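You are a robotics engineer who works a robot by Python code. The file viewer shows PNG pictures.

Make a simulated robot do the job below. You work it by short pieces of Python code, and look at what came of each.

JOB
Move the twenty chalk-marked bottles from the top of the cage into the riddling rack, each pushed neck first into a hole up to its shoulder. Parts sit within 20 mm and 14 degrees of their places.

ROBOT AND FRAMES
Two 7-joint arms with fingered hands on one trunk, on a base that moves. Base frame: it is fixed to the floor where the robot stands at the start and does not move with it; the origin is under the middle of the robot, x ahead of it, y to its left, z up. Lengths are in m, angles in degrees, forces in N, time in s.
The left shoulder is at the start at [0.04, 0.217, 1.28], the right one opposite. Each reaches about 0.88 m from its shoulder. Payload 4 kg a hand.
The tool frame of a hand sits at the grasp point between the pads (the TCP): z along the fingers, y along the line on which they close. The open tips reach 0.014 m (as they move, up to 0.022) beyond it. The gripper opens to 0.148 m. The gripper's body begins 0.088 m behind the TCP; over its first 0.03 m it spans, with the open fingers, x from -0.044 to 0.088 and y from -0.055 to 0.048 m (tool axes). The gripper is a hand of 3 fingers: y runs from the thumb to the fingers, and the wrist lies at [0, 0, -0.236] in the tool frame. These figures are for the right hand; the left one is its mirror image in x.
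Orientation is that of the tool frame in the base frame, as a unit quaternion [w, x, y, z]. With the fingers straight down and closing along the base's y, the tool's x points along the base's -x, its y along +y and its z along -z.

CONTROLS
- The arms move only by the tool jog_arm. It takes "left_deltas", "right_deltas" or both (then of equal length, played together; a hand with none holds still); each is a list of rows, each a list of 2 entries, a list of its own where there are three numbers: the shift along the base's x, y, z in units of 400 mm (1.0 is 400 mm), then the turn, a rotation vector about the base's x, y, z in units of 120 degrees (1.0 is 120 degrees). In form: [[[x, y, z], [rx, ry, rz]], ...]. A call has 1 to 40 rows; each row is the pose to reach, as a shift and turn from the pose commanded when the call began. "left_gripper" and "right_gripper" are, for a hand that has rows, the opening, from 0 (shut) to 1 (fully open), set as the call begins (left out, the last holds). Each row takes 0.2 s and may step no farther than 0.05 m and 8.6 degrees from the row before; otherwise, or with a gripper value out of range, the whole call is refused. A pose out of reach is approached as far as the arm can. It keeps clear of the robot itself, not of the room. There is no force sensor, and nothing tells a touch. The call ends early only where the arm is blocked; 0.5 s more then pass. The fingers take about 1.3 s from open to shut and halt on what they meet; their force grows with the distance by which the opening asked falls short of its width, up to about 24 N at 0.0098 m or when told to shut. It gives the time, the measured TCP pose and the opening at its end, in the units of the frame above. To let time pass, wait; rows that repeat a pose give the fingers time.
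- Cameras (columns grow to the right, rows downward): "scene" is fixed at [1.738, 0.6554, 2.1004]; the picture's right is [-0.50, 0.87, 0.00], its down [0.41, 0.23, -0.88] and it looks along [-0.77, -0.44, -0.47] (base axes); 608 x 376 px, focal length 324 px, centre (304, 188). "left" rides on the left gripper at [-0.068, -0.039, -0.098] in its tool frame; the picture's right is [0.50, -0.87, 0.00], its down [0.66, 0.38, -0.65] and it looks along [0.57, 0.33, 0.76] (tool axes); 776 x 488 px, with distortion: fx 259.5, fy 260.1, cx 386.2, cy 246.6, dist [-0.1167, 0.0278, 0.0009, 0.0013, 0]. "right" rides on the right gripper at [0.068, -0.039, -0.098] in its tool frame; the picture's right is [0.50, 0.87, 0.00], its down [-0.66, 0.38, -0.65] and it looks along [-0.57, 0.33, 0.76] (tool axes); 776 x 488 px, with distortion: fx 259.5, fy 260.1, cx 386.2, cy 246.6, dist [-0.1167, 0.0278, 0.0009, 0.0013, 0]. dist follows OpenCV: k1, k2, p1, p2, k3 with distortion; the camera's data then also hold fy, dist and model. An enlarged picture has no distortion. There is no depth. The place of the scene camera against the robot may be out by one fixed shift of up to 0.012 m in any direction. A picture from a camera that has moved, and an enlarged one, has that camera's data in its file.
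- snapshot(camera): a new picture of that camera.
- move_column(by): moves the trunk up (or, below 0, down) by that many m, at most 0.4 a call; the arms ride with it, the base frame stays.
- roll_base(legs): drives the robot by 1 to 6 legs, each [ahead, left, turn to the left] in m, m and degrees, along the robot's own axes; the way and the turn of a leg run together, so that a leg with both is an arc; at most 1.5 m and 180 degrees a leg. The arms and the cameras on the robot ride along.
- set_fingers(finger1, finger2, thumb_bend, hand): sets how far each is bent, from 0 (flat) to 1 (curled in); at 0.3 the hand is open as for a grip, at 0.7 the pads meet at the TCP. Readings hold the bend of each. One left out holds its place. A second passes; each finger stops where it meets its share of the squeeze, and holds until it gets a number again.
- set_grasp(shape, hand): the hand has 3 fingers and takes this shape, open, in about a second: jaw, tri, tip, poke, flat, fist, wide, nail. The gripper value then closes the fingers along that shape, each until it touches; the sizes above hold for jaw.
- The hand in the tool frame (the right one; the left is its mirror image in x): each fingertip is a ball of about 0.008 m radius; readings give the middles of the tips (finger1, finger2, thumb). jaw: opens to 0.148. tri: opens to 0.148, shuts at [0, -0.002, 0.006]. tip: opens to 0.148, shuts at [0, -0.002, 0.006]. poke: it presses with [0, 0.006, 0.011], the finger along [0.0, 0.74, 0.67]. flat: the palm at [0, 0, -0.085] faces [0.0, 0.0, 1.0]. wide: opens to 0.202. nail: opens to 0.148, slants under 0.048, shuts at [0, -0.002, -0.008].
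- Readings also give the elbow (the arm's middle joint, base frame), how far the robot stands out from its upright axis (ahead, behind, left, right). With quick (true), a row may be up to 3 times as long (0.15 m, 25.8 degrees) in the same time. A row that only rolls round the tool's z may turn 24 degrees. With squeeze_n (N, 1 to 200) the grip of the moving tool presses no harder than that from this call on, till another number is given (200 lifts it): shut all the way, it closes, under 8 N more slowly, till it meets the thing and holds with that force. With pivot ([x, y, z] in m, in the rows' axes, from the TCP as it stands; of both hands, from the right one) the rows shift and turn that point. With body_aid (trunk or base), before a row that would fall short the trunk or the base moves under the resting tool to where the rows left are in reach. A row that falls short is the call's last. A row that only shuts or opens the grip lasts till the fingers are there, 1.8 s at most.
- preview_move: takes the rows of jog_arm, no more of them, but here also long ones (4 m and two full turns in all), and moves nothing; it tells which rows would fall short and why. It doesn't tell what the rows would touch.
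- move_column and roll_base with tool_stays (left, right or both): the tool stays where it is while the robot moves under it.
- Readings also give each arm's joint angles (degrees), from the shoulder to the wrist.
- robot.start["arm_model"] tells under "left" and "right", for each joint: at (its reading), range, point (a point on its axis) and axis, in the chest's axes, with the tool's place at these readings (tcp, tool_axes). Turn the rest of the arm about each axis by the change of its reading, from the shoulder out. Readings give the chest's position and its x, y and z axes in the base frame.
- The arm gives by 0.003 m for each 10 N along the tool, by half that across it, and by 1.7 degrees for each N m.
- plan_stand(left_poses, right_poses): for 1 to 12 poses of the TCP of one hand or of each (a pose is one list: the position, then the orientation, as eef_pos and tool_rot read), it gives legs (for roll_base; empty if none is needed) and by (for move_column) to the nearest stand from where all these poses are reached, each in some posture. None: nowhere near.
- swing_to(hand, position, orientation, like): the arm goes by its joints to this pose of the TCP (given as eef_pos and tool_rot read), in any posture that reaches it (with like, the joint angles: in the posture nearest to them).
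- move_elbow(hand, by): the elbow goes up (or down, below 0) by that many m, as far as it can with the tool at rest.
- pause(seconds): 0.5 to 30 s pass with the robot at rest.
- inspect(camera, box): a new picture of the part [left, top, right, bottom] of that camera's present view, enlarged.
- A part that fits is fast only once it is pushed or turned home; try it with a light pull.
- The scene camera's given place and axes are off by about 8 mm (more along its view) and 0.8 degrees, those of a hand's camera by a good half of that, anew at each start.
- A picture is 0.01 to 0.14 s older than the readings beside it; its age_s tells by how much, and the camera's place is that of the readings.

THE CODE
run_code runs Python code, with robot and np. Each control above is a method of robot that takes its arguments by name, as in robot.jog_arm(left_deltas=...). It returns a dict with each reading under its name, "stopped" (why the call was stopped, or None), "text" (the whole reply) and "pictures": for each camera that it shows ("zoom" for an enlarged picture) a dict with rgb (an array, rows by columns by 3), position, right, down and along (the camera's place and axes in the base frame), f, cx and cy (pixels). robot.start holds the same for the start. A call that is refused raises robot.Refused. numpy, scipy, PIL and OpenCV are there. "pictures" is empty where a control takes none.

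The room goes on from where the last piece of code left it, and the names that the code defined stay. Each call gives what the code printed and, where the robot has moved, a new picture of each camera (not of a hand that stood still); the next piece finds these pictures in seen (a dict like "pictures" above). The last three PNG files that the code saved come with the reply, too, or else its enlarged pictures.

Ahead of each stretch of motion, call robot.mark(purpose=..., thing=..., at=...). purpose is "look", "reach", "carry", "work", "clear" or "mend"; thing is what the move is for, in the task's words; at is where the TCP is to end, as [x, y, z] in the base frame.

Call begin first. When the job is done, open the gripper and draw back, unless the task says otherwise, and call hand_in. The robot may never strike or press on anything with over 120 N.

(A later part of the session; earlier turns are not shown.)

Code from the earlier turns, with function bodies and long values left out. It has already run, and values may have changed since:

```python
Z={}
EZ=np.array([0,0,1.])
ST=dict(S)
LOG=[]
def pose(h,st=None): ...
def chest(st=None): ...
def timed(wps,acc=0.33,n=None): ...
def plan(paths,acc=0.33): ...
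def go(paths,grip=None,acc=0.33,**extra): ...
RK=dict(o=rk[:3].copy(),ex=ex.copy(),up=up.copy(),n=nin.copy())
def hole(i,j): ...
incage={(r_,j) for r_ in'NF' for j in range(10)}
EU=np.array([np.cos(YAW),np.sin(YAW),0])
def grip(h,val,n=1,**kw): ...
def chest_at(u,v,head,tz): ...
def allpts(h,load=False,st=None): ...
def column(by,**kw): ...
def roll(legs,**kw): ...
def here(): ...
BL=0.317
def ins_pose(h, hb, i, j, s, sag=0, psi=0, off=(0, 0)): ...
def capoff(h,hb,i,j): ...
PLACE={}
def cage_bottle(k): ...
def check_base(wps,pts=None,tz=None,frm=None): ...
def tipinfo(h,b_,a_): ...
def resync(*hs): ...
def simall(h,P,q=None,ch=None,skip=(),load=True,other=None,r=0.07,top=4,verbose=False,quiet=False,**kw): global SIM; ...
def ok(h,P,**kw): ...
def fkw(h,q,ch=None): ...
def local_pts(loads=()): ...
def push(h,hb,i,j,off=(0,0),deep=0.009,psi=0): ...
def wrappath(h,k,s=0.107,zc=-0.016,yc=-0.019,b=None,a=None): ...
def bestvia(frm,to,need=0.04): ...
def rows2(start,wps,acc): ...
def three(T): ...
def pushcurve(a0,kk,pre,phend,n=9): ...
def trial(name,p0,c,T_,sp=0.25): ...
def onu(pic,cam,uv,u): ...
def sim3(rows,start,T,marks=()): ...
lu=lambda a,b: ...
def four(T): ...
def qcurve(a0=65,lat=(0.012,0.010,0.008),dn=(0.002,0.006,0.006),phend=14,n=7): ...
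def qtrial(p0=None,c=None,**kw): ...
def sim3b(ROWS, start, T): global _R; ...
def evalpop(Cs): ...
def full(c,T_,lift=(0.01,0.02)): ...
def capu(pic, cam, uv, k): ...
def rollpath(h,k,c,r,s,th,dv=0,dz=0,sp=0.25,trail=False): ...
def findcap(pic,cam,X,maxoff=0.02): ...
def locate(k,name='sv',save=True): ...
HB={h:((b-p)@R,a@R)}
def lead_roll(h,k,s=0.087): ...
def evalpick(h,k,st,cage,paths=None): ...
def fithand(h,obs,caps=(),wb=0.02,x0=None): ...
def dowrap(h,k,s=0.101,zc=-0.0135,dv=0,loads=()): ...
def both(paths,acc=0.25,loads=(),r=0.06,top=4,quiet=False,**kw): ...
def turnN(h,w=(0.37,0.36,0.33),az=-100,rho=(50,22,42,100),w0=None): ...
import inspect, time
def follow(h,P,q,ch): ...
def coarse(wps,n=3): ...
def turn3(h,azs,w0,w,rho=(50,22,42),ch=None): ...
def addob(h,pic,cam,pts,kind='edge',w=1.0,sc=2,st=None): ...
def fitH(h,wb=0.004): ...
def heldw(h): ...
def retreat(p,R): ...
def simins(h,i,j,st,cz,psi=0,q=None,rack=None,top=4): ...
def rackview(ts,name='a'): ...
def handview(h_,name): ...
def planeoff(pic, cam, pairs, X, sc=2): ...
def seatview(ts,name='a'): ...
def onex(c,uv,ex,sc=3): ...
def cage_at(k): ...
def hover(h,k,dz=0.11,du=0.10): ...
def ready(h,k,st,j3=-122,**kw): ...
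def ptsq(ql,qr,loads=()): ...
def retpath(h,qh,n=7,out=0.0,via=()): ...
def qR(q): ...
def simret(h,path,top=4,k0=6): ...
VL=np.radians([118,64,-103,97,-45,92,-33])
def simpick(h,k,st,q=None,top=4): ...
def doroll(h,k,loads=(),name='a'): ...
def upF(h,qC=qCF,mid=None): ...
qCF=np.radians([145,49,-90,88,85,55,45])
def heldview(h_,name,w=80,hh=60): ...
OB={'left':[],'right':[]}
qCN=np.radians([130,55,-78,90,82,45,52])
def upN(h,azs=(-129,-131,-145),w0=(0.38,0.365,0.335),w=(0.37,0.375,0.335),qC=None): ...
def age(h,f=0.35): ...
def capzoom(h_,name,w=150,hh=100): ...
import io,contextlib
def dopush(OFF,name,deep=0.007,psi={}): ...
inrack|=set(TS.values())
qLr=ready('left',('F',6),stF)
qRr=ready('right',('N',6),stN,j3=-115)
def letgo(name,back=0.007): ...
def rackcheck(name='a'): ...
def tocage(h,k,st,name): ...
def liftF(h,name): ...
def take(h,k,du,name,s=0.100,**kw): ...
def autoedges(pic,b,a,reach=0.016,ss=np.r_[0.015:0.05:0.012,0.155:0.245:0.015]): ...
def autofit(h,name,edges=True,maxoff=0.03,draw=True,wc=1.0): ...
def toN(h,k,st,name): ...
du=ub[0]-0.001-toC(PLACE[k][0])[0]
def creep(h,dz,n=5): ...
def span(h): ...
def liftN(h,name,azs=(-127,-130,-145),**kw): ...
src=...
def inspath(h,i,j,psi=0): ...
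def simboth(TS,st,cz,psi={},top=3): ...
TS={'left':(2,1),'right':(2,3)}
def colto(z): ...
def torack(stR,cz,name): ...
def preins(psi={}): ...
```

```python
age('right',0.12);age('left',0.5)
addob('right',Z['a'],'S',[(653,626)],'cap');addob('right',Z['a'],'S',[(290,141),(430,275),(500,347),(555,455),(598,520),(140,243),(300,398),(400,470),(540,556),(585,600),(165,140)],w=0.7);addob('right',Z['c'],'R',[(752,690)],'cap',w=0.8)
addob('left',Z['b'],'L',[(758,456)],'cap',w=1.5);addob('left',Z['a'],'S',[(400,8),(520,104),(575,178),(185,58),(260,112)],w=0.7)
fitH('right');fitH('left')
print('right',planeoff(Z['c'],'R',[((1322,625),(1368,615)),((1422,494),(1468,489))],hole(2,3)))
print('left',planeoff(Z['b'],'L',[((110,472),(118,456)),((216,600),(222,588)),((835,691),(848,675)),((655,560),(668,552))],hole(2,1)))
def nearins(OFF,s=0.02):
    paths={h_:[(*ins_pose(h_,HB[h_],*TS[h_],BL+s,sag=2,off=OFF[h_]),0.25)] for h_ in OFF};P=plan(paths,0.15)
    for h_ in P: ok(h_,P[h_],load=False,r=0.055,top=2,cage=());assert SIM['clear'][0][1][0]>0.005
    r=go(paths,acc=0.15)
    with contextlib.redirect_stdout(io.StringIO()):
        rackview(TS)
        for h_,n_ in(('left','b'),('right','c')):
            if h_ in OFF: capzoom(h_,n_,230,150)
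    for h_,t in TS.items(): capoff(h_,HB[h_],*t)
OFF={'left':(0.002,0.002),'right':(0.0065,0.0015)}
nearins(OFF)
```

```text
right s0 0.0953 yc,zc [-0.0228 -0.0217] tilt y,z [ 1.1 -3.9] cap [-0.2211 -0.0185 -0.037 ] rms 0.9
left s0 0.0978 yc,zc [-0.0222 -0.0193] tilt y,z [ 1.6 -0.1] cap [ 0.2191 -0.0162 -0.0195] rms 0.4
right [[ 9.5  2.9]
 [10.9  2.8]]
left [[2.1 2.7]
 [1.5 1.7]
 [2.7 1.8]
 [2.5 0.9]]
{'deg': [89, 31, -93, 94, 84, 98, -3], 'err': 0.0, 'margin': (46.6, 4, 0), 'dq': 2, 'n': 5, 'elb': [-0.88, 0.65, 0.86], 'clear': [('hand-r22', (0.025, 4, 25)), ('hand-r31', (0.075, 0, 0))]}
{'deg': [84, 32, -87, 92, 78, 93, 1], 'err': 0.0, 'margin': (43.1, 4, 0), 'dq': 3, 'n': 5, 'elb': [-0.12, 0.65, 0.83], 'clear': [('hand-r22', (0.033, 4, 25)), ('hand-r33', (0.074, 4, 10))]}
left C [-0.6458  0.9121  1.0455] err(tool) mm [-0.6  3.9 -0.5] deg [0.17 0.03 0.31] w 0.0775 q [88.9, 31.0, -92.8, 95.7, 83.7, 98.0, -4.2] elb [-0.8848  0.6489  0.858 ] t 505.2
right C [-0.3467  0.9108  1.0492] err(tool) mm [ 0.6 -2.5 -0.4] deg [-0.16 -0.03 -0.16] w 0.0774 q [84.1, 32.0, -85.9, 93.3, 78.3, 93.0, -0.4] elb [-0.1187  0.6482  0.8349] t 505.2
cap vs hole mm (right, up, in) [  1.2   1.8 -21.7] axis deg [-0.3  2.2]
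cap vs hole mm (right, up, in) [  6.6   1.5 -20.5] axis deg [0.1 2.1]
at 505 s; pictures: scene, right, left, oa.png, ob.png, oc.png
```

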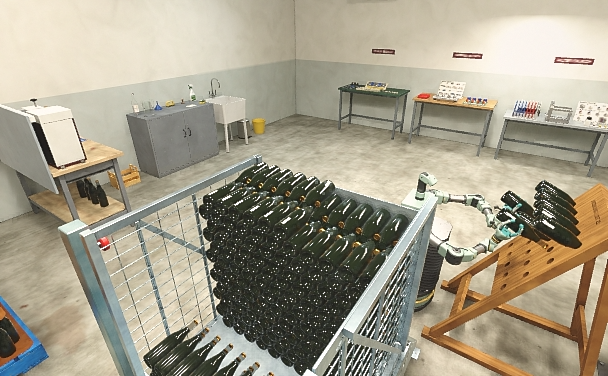

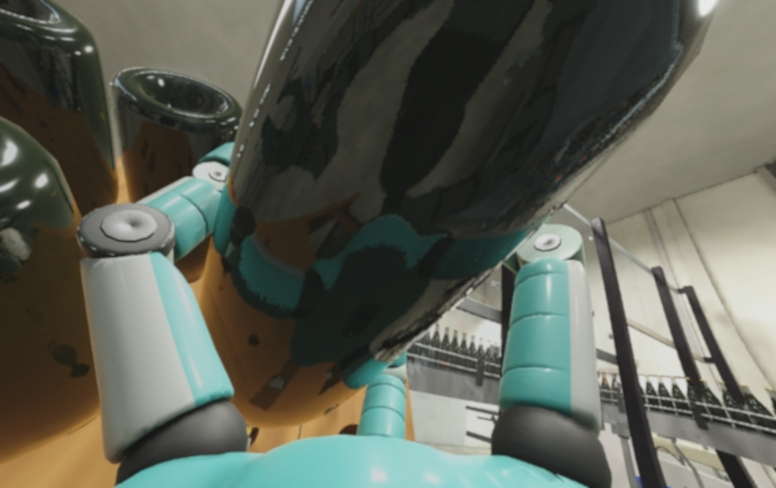

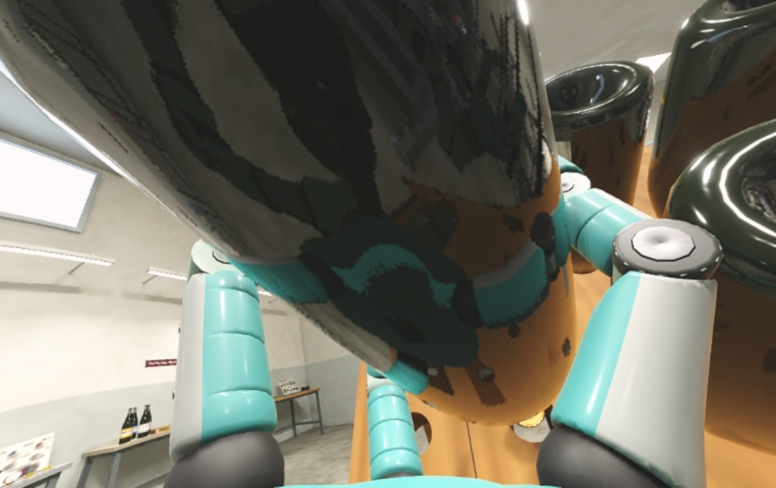

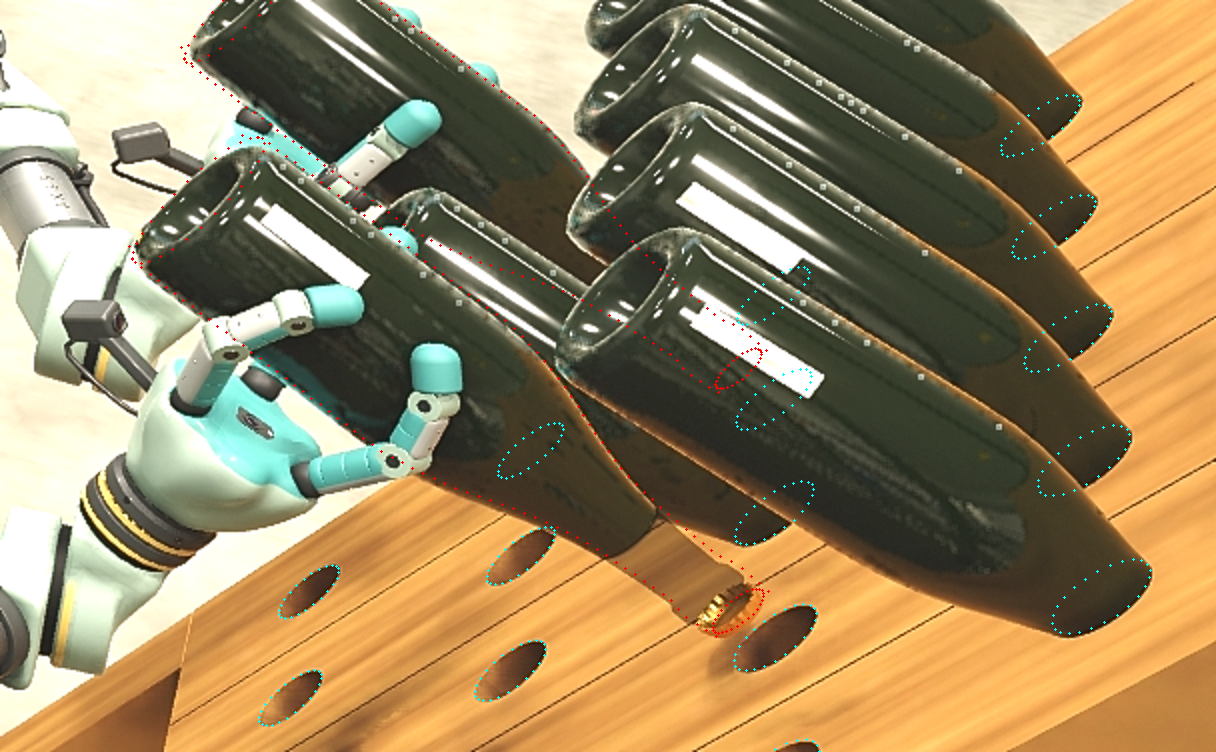

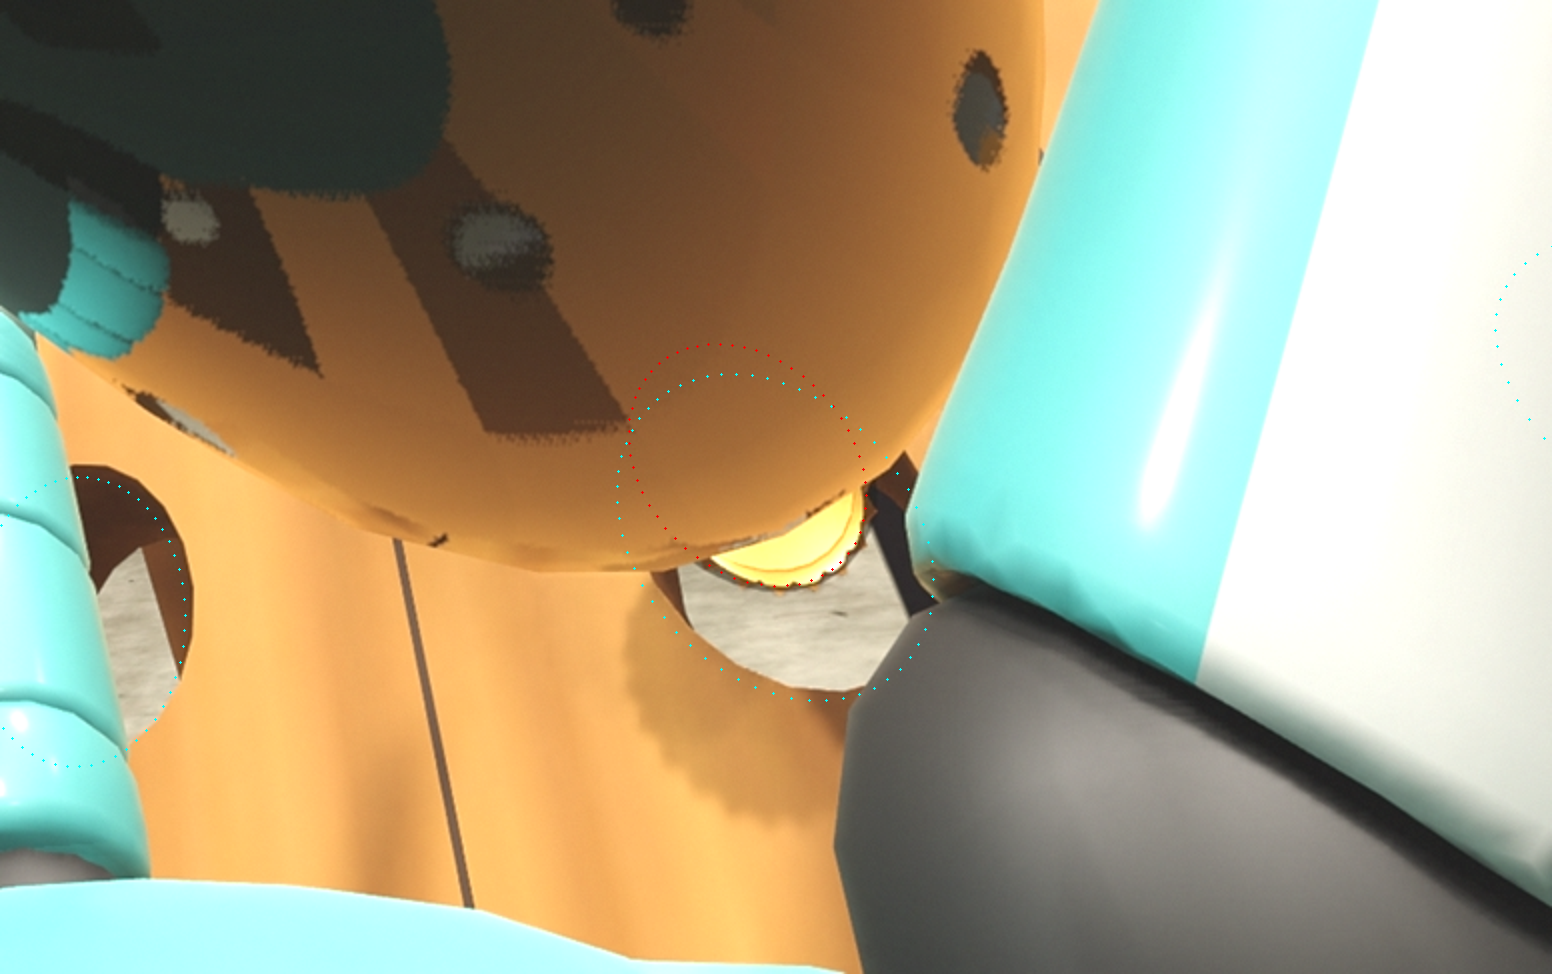

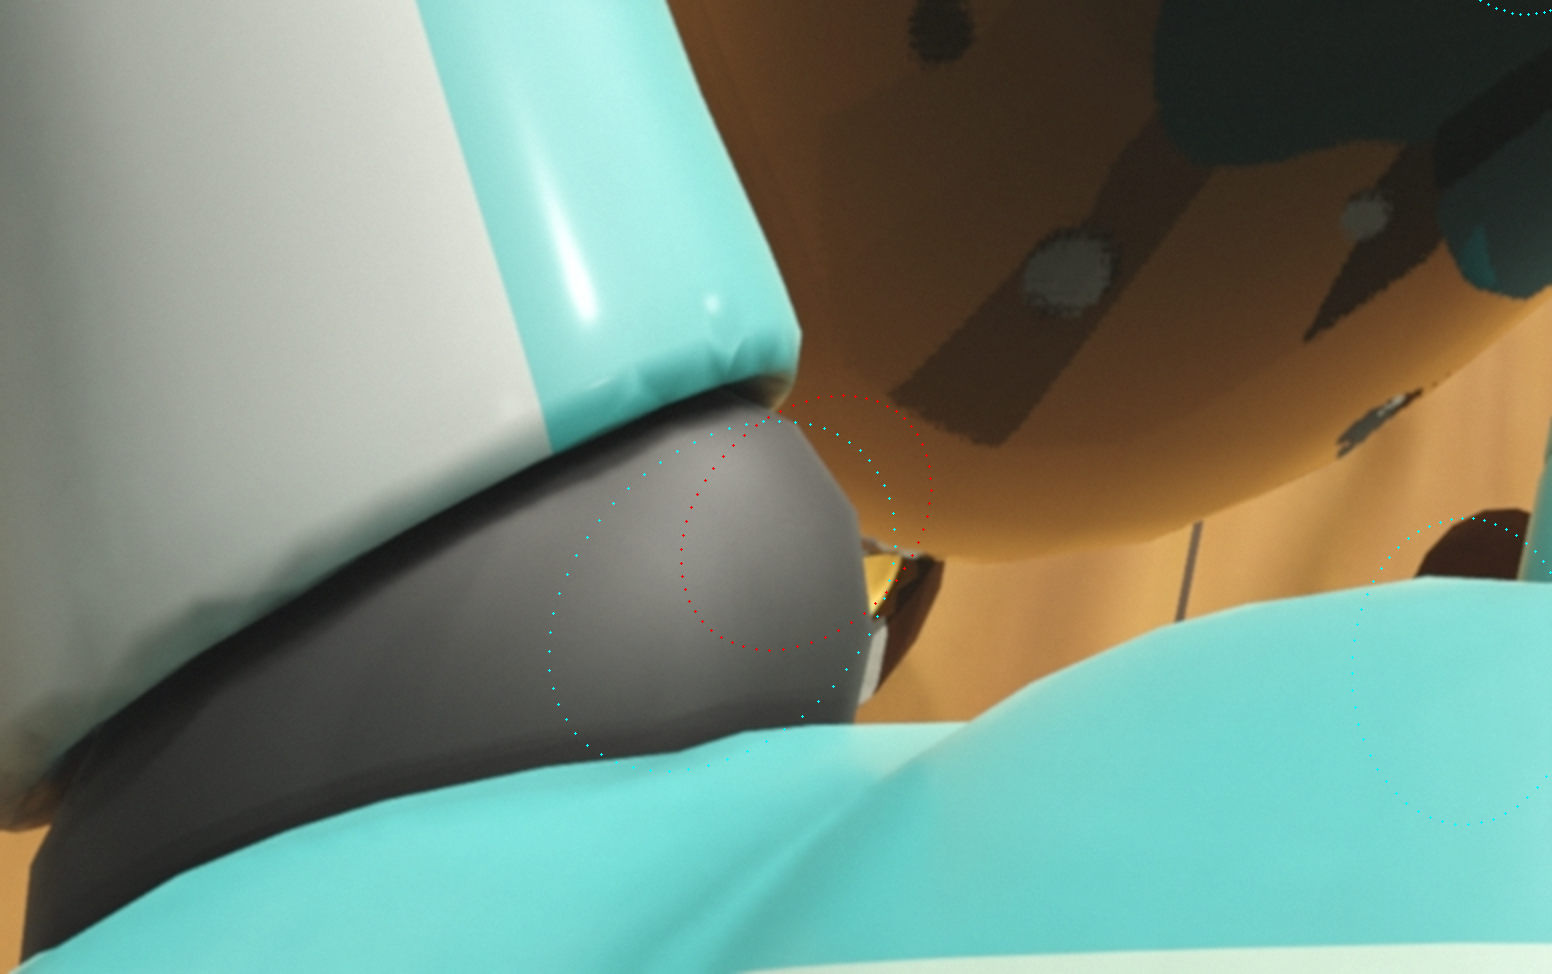

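```python
def dopush(OFF,name,deep=0.007,psi={}):
    paths={}
    for h_ in OFF:
        b_,a_=heldw(h_);gap=(hole(*TS[h_])-b_-BL*a_)@RK['n']
        paths[h_]=([(*ins_pose(h_,HB[h_],*TS[h_],BL+0.026,sag=2,off=OFF[h_],psi=psi.get(h_,0)),0.2,0.006)] if gap>0.03 else [])+push(h_,HB[h_],*TS[h_],OFF[h_],deep=deep,psi=psi.get(h_,0))
    P=plan(paths,0.15)
    for h_ in P:
        ok(h_,P[h_],load=False,r=0.055,top=3,cage=(),other=allpts('left' if h_=='right' else 'right'));assert SIM['clear'][0][1][0]>0.005
    robot.mark(purpose='work',thing=name+' into the rack',at=[float(x) for x in list(paths.values())[0][-1][0]])
    r=go(paths,acc=0.15)
    with contextlib.redirect_stdout(io.StringIO()): seatview(TS)
    for h_,t in TS.items(): capoff(h_,HB[h_],*t)
    print(ST['chest position'],LOG[-2]['chest position'])
dopush({'left':(0.002,0.0018),'right':(0.0065,0.003)},'bottles 7 and 8')
```

```text
{'deg': [85, 15, -99, 53, 78, 97, 24], 'err': 0.0, 'margin': (38.5, 2, 12), 'dq': 5, 'n': 13, 'elb': [-0.79, 0.68, 0.83], 'clear': [('hand-r22', (0.017, 2, 25)), ('hand-board', (0.038, 12, 5)), ('arm-board', (0.039, 12, 9))]}
{'deg': [82, 15, -92, 48, 70, 96, 28], 'err': 0.0, 'margin': (38.3, 2, 12), 'dq': 5, 'n': 13, 'elb': [-0.22, 0.68, 0.81], 'clear': [('hand-r22', (0.025, 2, 25)), ('arm-board', (0.027, 12, 9)), ('hand-board', (0.028, 12, 33))]}
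left C [-0.6429  1.01    0.9909] err(tool) mm [-10.6   0.4   1.6] deg [ 0.1   0.04 -1.  ] w 0.0778 q [84.2, 16.5, -97.5, 56.2, 77.6, 96.7, 23.9] elb [-0.7955  0.6791  0.833 ] t 508.3
right C [-0.3482  1.0089  0.9962] err(tool) mm [ 9.7 -4.7  2.9] deg [-0.15 -0.22  1.2 ] w 0.0773 q [82.0, 16.7, -91.8, 52.1, 70.6, 95.7, 27.3] elb [-0.2148  0.6755  0.8186] t 508.3
cap vs hole mm (right, up, in) [10.  10.1 90. ] axis deg [1.3 4. ]
cap vs hole mm (right, up, in) [-0.5 11.3 90.6] axis deg [-1.4  3.8]
[-0.4815, 0.3154, 0.8707] [-0.4812, 0.3231, 0.8667]
at 510 s; pictures: scene, right, left, oa.png
```

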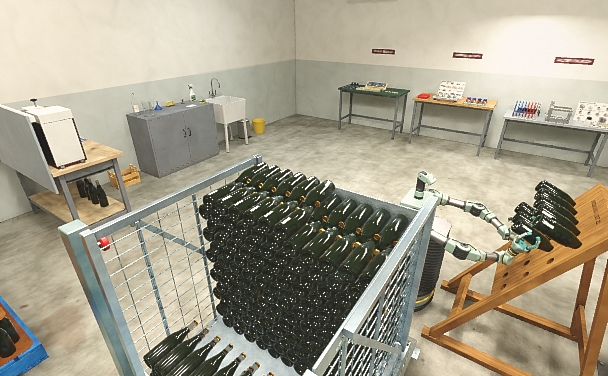

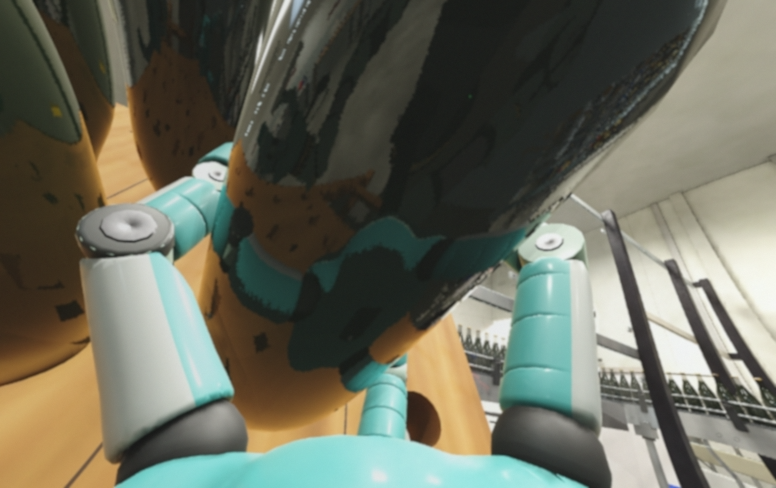

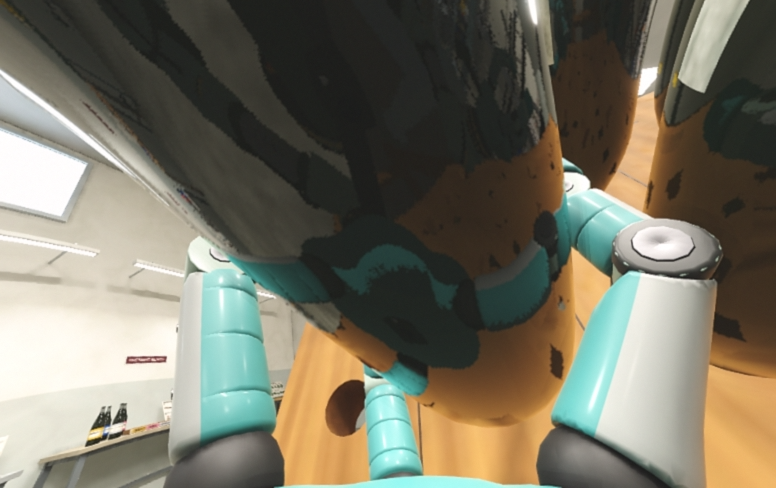

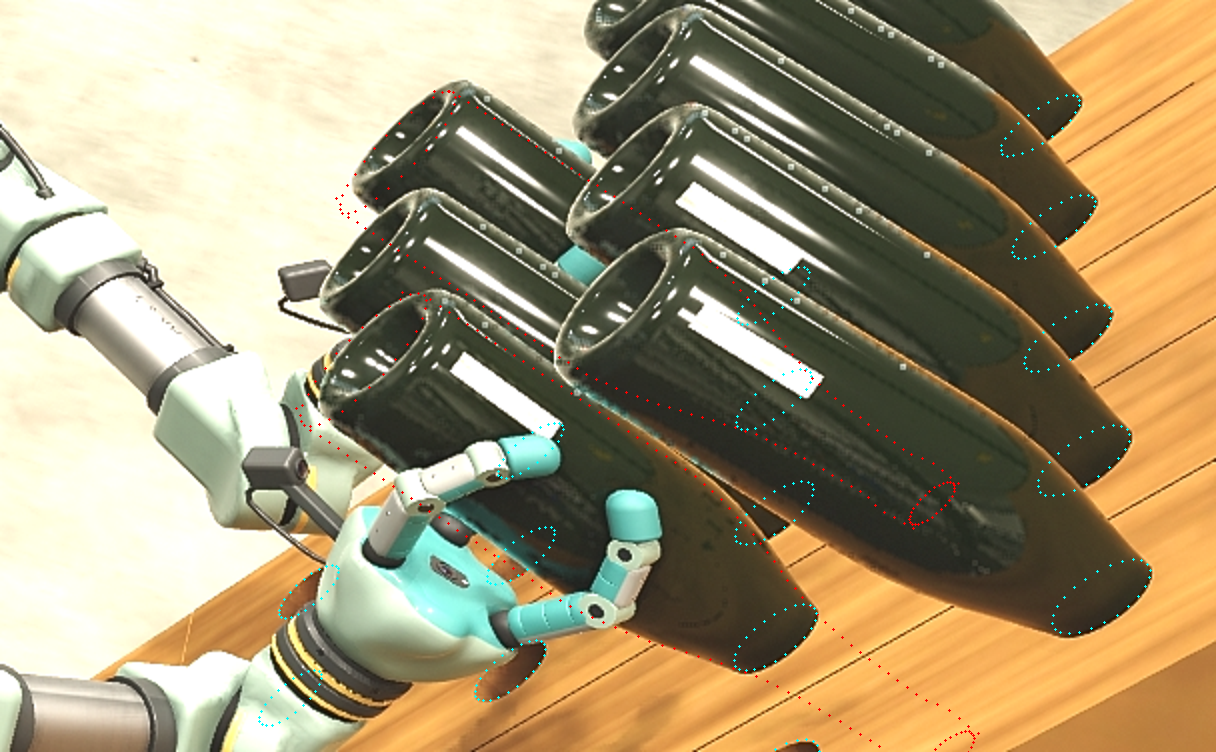

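```python
inrack|=set(TS.values())
def planret(kF,kN,stF,stN):
    global qLr,qRr
    qLr=ready('left',kF,stF);qRr=ready('right',kN,stN,j3=-115,dz=0.09);print(np.degrees(qLr).round(),np.degrees(qRr).round())
    pL=retpath('left',qLr,n=4,out=0.003,via=[VL]);pR=retpath('right',qRr,out=0.003);okk=True
    for h_,p_ in(('left',pL),('right',pR)):
        simret(h_,p_,k0=12);okk&=SIM['clear'][0][1][0]>0.025 and SIM['err']<1e-3
    both({'left':pL,'right':pR},acc=0.3,r=0.075,top=3,skip=tuple(TS.values()))
    print({k_:v for k_,v in SIM['res'].items() if 'other' in k_})
    simpick('left',kF,stF,q=np.radians(SIMQ('left',pL)));simpick('right',kN,stN,q=np.radians(SIMQ('right',pR)));return okk
def SIMQ(h,p_): return np.degrees(follow(h,coarse([pose(h)]+p_),np.radians(ST[h+'_joint angles']),chest())[-1])
stF=(-0.04,-0.095,-30);stN=(-0.055,0.05,3)
planret(('F',5),('N',5),stF,stN)
```

```text
[ 142.   40. -124.   59.  -93.  128.  -89.] [ 151.   23. -115.   97.  -92.  133.  104.]
{'deg': [138, 42, -112, 59, -105, 135, -90], 'err': 0.0, 'margin': (29.1, 6, 25), 'dq': 9, 'n': 26, 'elb': [-0.94, 0.52, 1.08], 'clear': [('hand-r21', (0.112, 21, 20)), ('hand-r30', (0.137, 24, 34)), ('arm-r21', (0.15, 6, 9)), ('hand-body', (0.156, 7, 10))]}
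{'deg': [154, 22, -119, 97, -88, 130, 104], 'err': 0.0001, 'margin': (16.2, 1, 30), 'dq': 5, 'n': 31, 'elb': [-0.17, 0.48, 1.18], 'clear': [('hand-body', (0.07, 19, 0)), ('hand-r23', (0.075, 10, 33)), ('arm-r23', (0.078, 10, 9)), ('hand-r22', (0.117, 12, 33))]}
{'deg': [138, 42, -112, 59, -105, 135, -90], 'err': 0.0001, 'margin': (29.2, 6, 42), 'dq': 12, 'n': 43, 'elb': [-0.94, 0.52, 1.08], 'clear': [('hand-r22', (0.017, 3, 20)), ('arm-board', (0.05, 0, 9)), ('hand-board', (0.051, 0, 33))]}
{'deg': [154, 22, -119, 97, -88, 130, 104], 'err': 0.0001, 'margin': (16.2, 1, 42), 'dq': 14, 'n': 43, 'elb': [-0.17, 0.48, 1.18], 'clear': [('hand-r22', (0.028, 3, 20)), ('arm-board', (0.038, 0, 9)), ('hand-board', (0.039, 0, 33))]}
{'arm-other': (0.164, 24, 9), 'hand-other': (0.129, 0, 20)}
(-0.04, -0.095, -30) margins [38, 62, 23, 37, 47, 32, 55] end [124, 58, -121, 58, -116, 121, -105] [('gate', 0.04), ('N5', 0.068), ('stack', 0.116), ('N4', 0.137)]
(-0.055, 0.05, 3) margins [22, 31, 29, 32, 74, 42, 25] end [123, 10, -105, 99, -86, 94, 147] [('body', 0.067), ('N3', 0.117), ('N4', 0.121), ('gate', 0.124)]
at 510 s; pictures: none, as the robot has not moved
```

```python
def leave(name):
    if letgo(name):
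        r=go({'left':retpath('left',qLr,n=4,out=0.003,via=[VL]),'right':retpath('right',qRr,out=0.003)},acc=0.3)
    rackcheck()
def tocage(h,k,st,name):
    via=bestvia(here(),st);print(np.round(via,2).tolist());legs=check_base(via,local_pts(),0.053)
    robot.mark(purpose='reach',thing=name,at=[float(x) for x in lead_roll(h,k)[0][-1][0]])
    r=colto(1.335)
    if r.get('stopped'): return
    r=roll(legs);print(here(),chest()[0]);resync();simpick(h,k,here())
    return None if r.get('stopped') else locate(k,'b',save=False)
def dowrap(h,k,s=0.101,zc=-0.0152,yc=-0.0183,loads=()):
    b,a=cage_bottle(k);wp=wrappath(h,k,s=s,b=b,a=a,yc=yc,zc=zc)
    pth=[(wp[-1][0]+0.075*EZ-0.004*EU*(k[0]=='F'),wp[-1][1],0.45,0.015)]+wp
    both({h:pth},acc=0.2,loads=loads,r=0.08,top=4)
    r=go({h:pth},grip={h:0.97},acc=0.2)
    if r.get('stopped'): return
    r=grip(h,0.0);tipinfo(h,b,a);p,R=pose(h);HB[h]=((b-p)@R,a@R);print(HB[h][0]+s*HB[h][1])
def take(h,k,du,name,s=0.1005,**kw):
    PLACE[k]=(PLACE[k][0]+0.85*du*EU,PLACE[k][1]);dowrap(h,k,s=s,zc=-0.0148 if h=='left' else -0.0158)
    T=np.array(ST[h+'_fingertips']);assert 0.08<ST[h+'_gripper_width']<0.116 and abs(T[0,0]+T[1,0])<0.012 and T[2,1]>-0.073
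    if ST[h+'_gripper_width']>0.092:
        robot.mark(purpose='carry',thing=name,at=[float(x) for x in fkw(h,qCN if k[0]=='N' else qCF)[0]]);creep(h,0.002,6)
    assert ST[h+'_gripper_width']<0.093
    incage.discard(k);PLACE.pop(k);OB[h]=[]
    return (liftF if k[0]=='F' else liftN)(h,name,**kw)
leave('bottles 7 and 8')
```

```text
left C [-0.6457  1.0113  0.9853] err(tool) mm [-0.   3.7 -1.4] deg [0.1  0.12 0.09] w 0.1309 q [84.9, 17.0, -99.2, 57.4, 78.1, 98.4, 21.8] elb [-0.799   0.6796  0.8343] t 512.6
right C [-0.3493  1.0071  0.9916] err(tool) mm [ 2.4 -5.5 -1. ] deg [-0.36  0.12  0.17] w 0.1229 q [81.7, 17.3, -91.2, 53.7, 69.6, 96.3, 25.1] elb [-0.209   0.6751  0.82  ] t 512.6
left C [-0.8508  0.7969  0.9872] err(tool) mm [-2.7  1.8  1.5] deg [ 0.01 -0.23 -0.14] w 0.1309 q [138.4, 42.1, -112.9, 59.1, -103.6, 133.9, -89.3] elb [-0.9461  0.52    1.0782] t 525.6
right C [-0.3358  0.6461  0.9698] err(tool) mm [ 0.6  2.4 -1.2] deg [ 0.09  0.2  -0.22] w 0.1313 q [154.0, 22.2, -118.6, 97.0, -88.2, 130.8, 102.7] elb [-0.1718  0.4854  1.176 ] t 525.6
at 526 s; pictures: scene, right, left, oa.png
```

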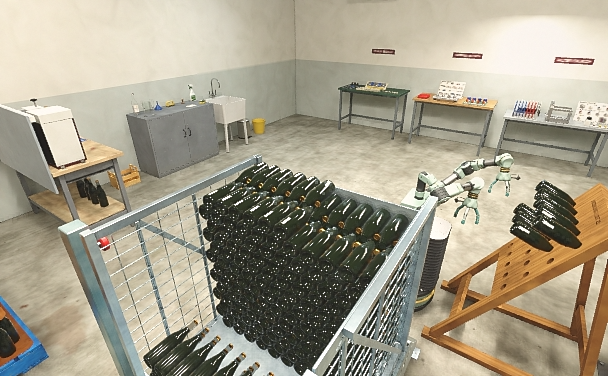

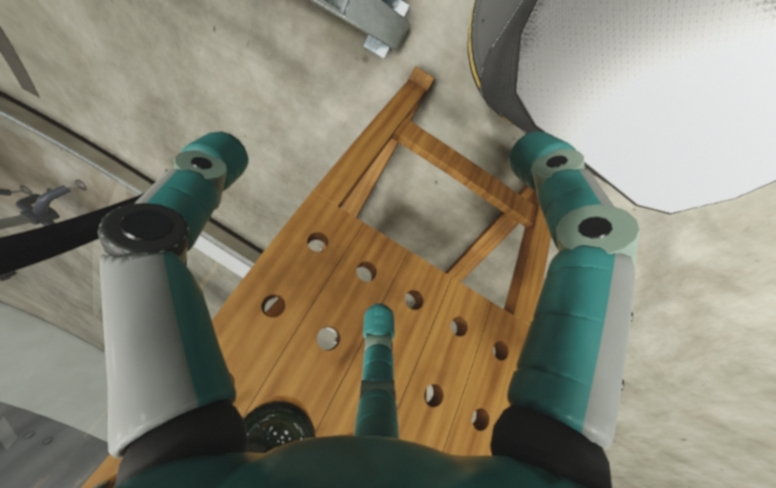

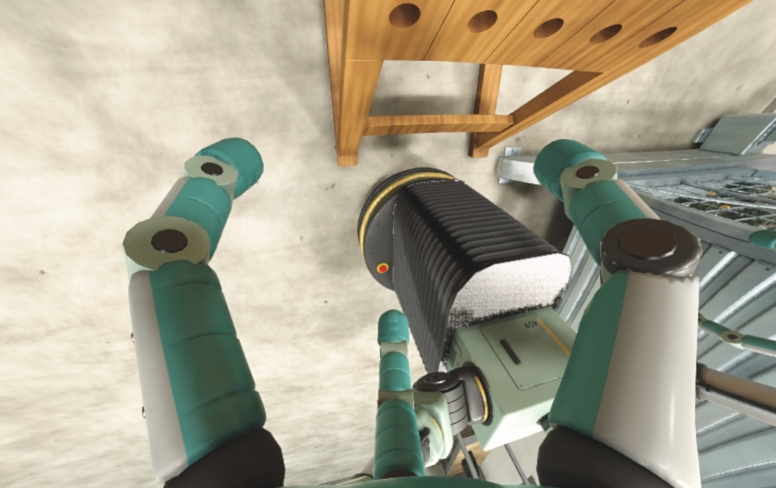

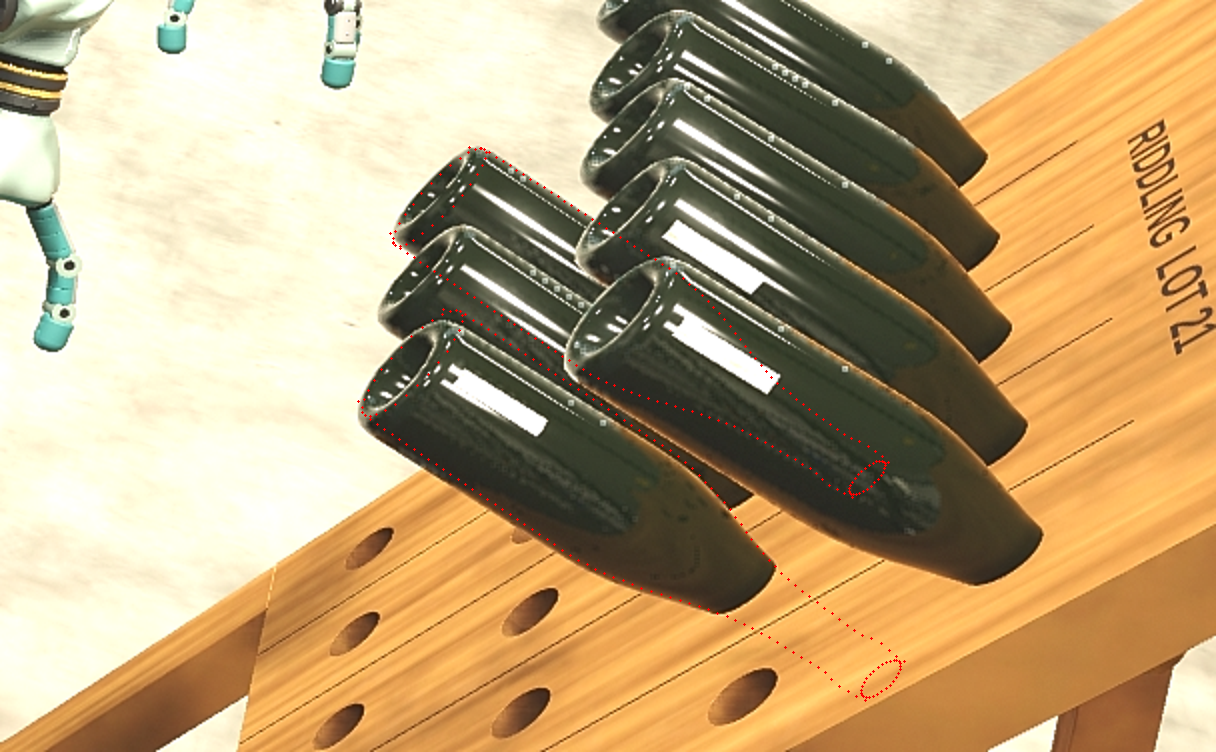

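```python
exec(inspect.getsource(locate).replace("du=(Y-X)@EU;","du=(Y-X)@EU;global LOC;LOC=(f[1],2000*e[0]);").replace("else: du=None;","else: du=None;LOC=(0,99);"))
def good(du): return du is not None and abs(du)<0.009 and 0.5<LOC[0]<1.2 and LOC[1]<3.5
def pickF(k,st,name):
    global du
    du=tocage('left',k,st,name)
    if not(du is not None and abs(du)<0.009 and here()[0]>-0.052): return
    du=doroll('left',k,name='b')
    if good(du) and take('left',k,du,name): autofit('left','a');return True
k=('F',5); h='left'
pickF(k,stF,'bottle 9')
```

```text
[[-0.47, 0.25, -17.98], [-0.04, -0.1, -30.0]]
base path [('column-gate', (0.029, 23)), ('gate', (0.062, 23)), ('railL', (0.079, 11)), ('N5', (0.088, 23)), ('footR', (0.098, 5))]
trunk [-0.44, 0.066] t 531.1
trunk [-0.504, 0.002] t 532.6
base (array([-0.0393, -0.1047]), np.float64(-30.796786404442322)) [-0.0477, -0.1051, -34.8] out [0.606, 0.276, 0.518, 0.403] t 541.4
(np.float64(-0.03927841562966201), np.float64(-0.10468874946274458), np.float64(-30.796786404442322)) [-0.0438 -0.1035  1.3331]
(np.float64(-0.03927841562966201), np.float64(-0.10468874946274458), np.float64(-30.796786404442322)) margins [36, 64, 20, 38, 48, 33, 55] end [126, 59, -124, 59, -116, 121, -106] [('gate', 0.04), ('N5', 0.062), ('stack', 0.116), ('N4', 0.128)]
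('F', 5) cap area 0.81 miss 0.2 mm, shift along u 1.5 mm
{'deg': [131, 50, -124, 41, -109, 131, -118], 'err': 0.0001, 'margin': (23.0, 3, 25), 'dq': 4, 'n': 26, 'elb': [0.41, 0.19, 1.49], 'clear': [('hand-F4', (-0.005, 12, 20)), ('hand-F3', (0.02, 11, 20)), ('hand-lowF', (0.037, 12, 0)), ('arm-gate', (0.04, 12, 1))]}
left C [0.6711 0.0864 1.3505] err(tool) mm [ 0.9 -1.5  0.3] deg [0.18 0.05 0.04] w 0.1077 q [132.6, 51.4, -124.7, 43.9, -108.6, 131.2, -116.2] elb [0.4116 0.1926 1.4865] t 547.8
('F', 5) cap area 0.81 miss 0.2 mm, shift along u -2.5 mm
{'deg': [126, 60, -121, 60, -118, 123, -106], 'err': 0.0001, 'margin': (18.8, 3, 3), 'dq': 3, 'n': 10, 'elb': [0.41, 0.23, 1.44], 'clear': [('hand-F5', (0.002, 9, 23)), ('hand-lowF', (0.003, 9, 10)), ('arm-gate', (0.039, 9, 1)), ('hand-lowN', (0.046, 9, 0))]}
left C [0.669  0.137  1.2532] err(tool) mm [ 0.3 -1.3 -0.7] deg [-0.05  0.17  0.06] w 0.1428 q [126.9, 60.9, -122.2, 61.2, -118.3, 122.8, -105.3] elb [0.4088 0.2362 1.4401] t 550.3
left C [0.6692 0.1373 1.2531] err(tool) mm [ 0.2 -1.1 -0.6] deg [-0.16  0.18  0.06] w 0.1038 q [126.9, 60.9, -122.2, 61.2, -118.3, 122.8, -105.3] elb [0.4088 0.2362 1.4401] t 552.3
  tips [[-0.0479, 0.029, 0.0056], [0.0498, 0.0309, 0.0059], [0.0003, -0.07, 0.0062]] [0.44, 0.43, 0.39]
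s 0.052 r 0.0517 dir [ 0.    0.92 -0.38] [-0.    0.92  0.39]
s 0.15 r 0.0535 dir [ 0.    0.93 -0.37] [-0.    0.93  0.38]
s 0.1 r 0.0553 dir [ 0.   -0.93 -0.38] [-0.   -0.93  0.37]
[ 0.0008 -0.0187 -0.0143]
0.002 0.0847 [[-0.0309, 0.0268, 0.0041], [0.0325, 0.0269, 0.0046], [0.0, -0.0647, 0.0051]] [0.53, 0.52, 0.43] [0.669  0.1361 1.2515] 554.2
{'deg': [140, 49, -81, 88, 83, 50, 46], 'err': 0.0001, 'margin': (17.4, 6, 8), 'dq': 10, 'n': 37, 'elb': [0.38, 0.2, 1.54], 'clear': [('bot-lowF', (-0.003, 0, 0)), ('hand-lowF', (0.006, 0, 10)), ('bot-lowN', (0.029, 0, 3)), ('bot-stack', (0.032, 0, 0)), ('arm-gate', (0.039, 0, 1)), ('hand-stack', (0.051, 0, 20)), ('hand-lowN', (0.068, 0, 0))]}
   thumb 0.34 fingers 0.52 axial -0.96..-0.00
left C [ 0.3206 -0.0307  1.9583] err(tool) mm [ 2.   0.  -0.8] deg [-0.1   0.41 -0.2 ] w 0.0841 q [141.7, 49.3, -83.5, 87.7, 83.7, 50.0, 47.4] elb [0.3747 0.1992 1.5385] t 563.5
[[-0.0297, 0.0249, 0.0035], [0.034, 0.0236, 0.005], [-0.0006, -0.0684, 0.0046]]
a {'position': array([1.738 , 0.6554, 2.1004]), 'right': array([-0.4956,  0.8685,  0.    ]), 'down': array([ 0.4051,  0.2311, -0.8846]), 'along': array([-0.7683, -0.4384, -0.4664]), 'f': 2027.4, 'cx': 260.1, 'cy': 1008.9, 'age_s': 0.067} (376, 608, 3)
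left cap 0.33 edges 14
left s0 0.0981 yc,zc [-0.0225 -0.0178] tilt y,z [-0.2 -0.5] cap [ 0.2189 -0.0232 -0.0199] rms 0.7
at 564 s; pictures: scene, right, left, o2.png, oa.png
```

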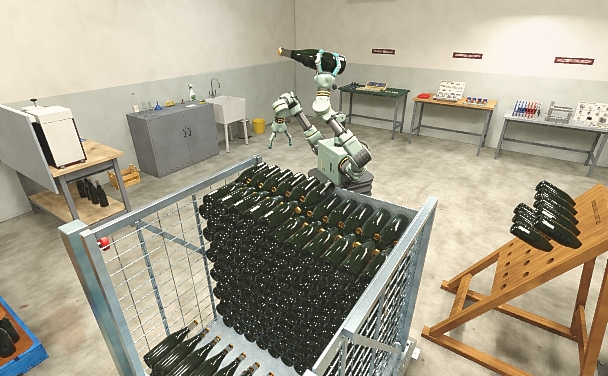

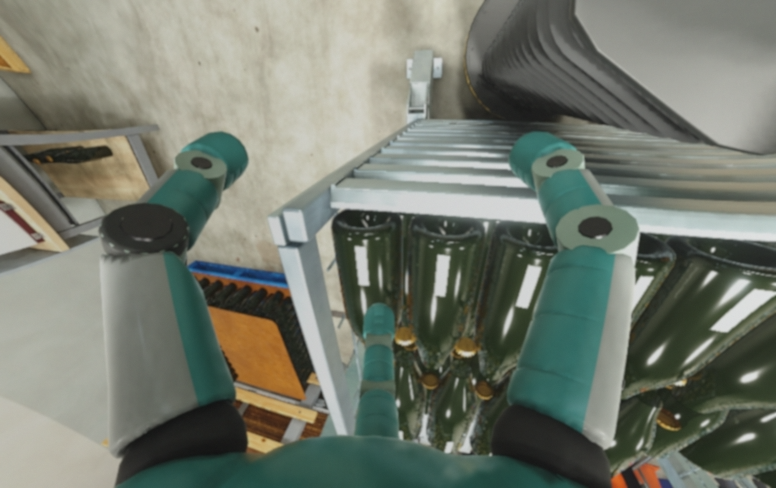

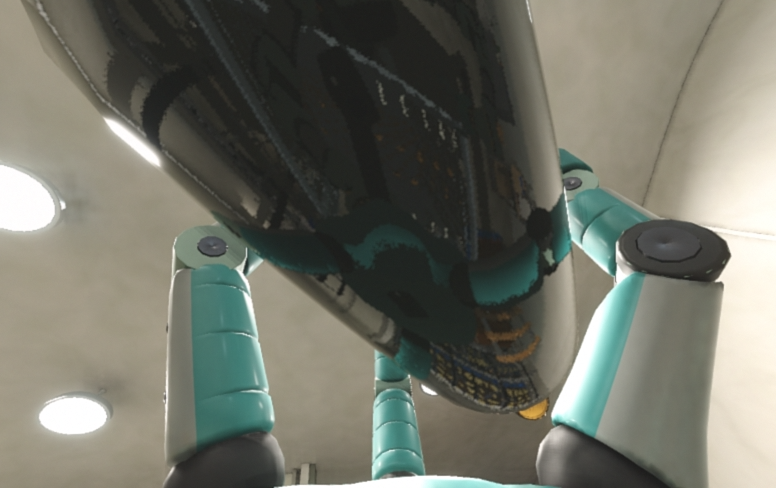

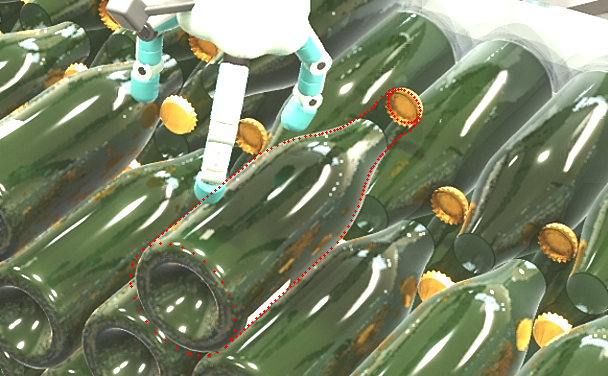

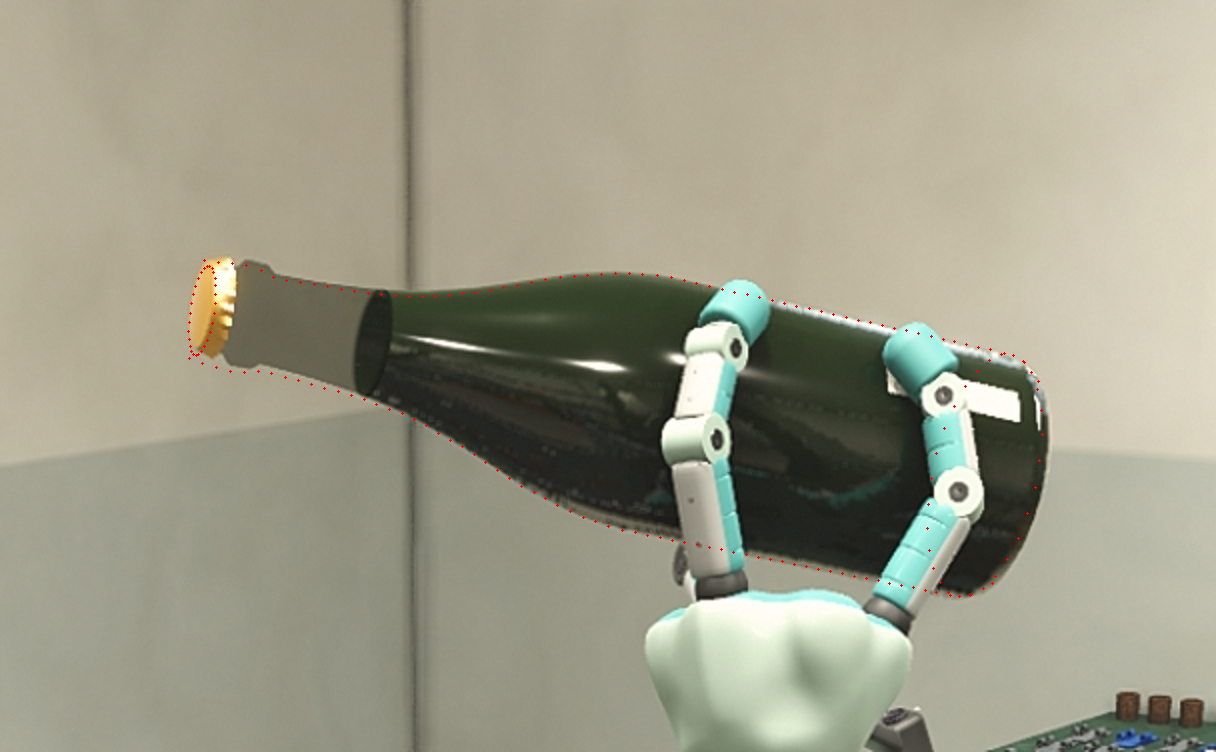

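```python
def pickN(k,st,name,**kw):
    global du
    du=toN('right',k,st,name)
    if not(du is not None and abs(du)<0.009): return
    du=doroll('right',k,name='b')
    if good(du): return take('right',k,du,name,s=0.102,**kw)
k=('N',5);h='right'
pickN(k,stN,'bottle 10')
```

```text
base path [('column-gate', (0.022, 2)), ('gate', (0.067, 0)), ('N3', (0.101, 7)), ('N2', (0.101, 4)), ('N1', (0.101, 0))]
base (array([-0.0539,  0.0513]), np.float64(2.960133576410605)) [-0.0539, 0.0535, -0.8] out [0.445, 0.276, 0.547, 0.405] t 566.4
(np.float64(-0.05389310028273644), np.float64(0.05132140485017944), np.float64(2.960133576410605))
(np.float64(-0.05389310028273644), np.float64(0.05132140485017944), np.float64(2.960133576410605)) margins [22, 32, 31, 32, 72, 40, 25] end [122, 10, -103, 100, -88, 96, 147] [('body', 0.069), ('N3', 0.111), ('N4', 0.116), ('gate', 0.12)]
left cap 0.67 edges 0
left s0 0.0975 yc,zc [-0.0229 -0.0172] tilt y,z [ 0.6 -1.3] cap [ 0.2195 -0.0208 -0.0221] rms 0.8
('N', 5) cap area 0.75 miss 0.3 mm, shift along u 0.2 mm
{'deg': [136, 9, -106, 92, -86, 117, 128], 'err': 0.0001, 'margin': (18.1, 1, 0), 'dq': 4, 'n': 25, 'elb': [0.26, -0.18, 1.59], 'clear': [('hand-N4', (-0.005, 11, 20)), ('hand-N3', (0.02, 10, 20)), ('hand-gate', (0.033, 10, 0)), ('hand-lowN', (0.035, 10, 0))]}
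right C [0.3405 0.0396 1.3496] err(tool) mm [ 0.5 -0.9  1.1] deg [ 0.06 -0.07 -0.07] w 0.107 q [136.7, 9.4, -106.1, 93.4, -85.8, 116.3, 128.5] elb [ 0.2523 -0.1816  1.5963] t 572.8
('N', 5) cap area 1.40 miss 10.7 mm, shift along u 8.2 mm
at 573 s; pictures: scene, right, left, oa.png, o2.png
```

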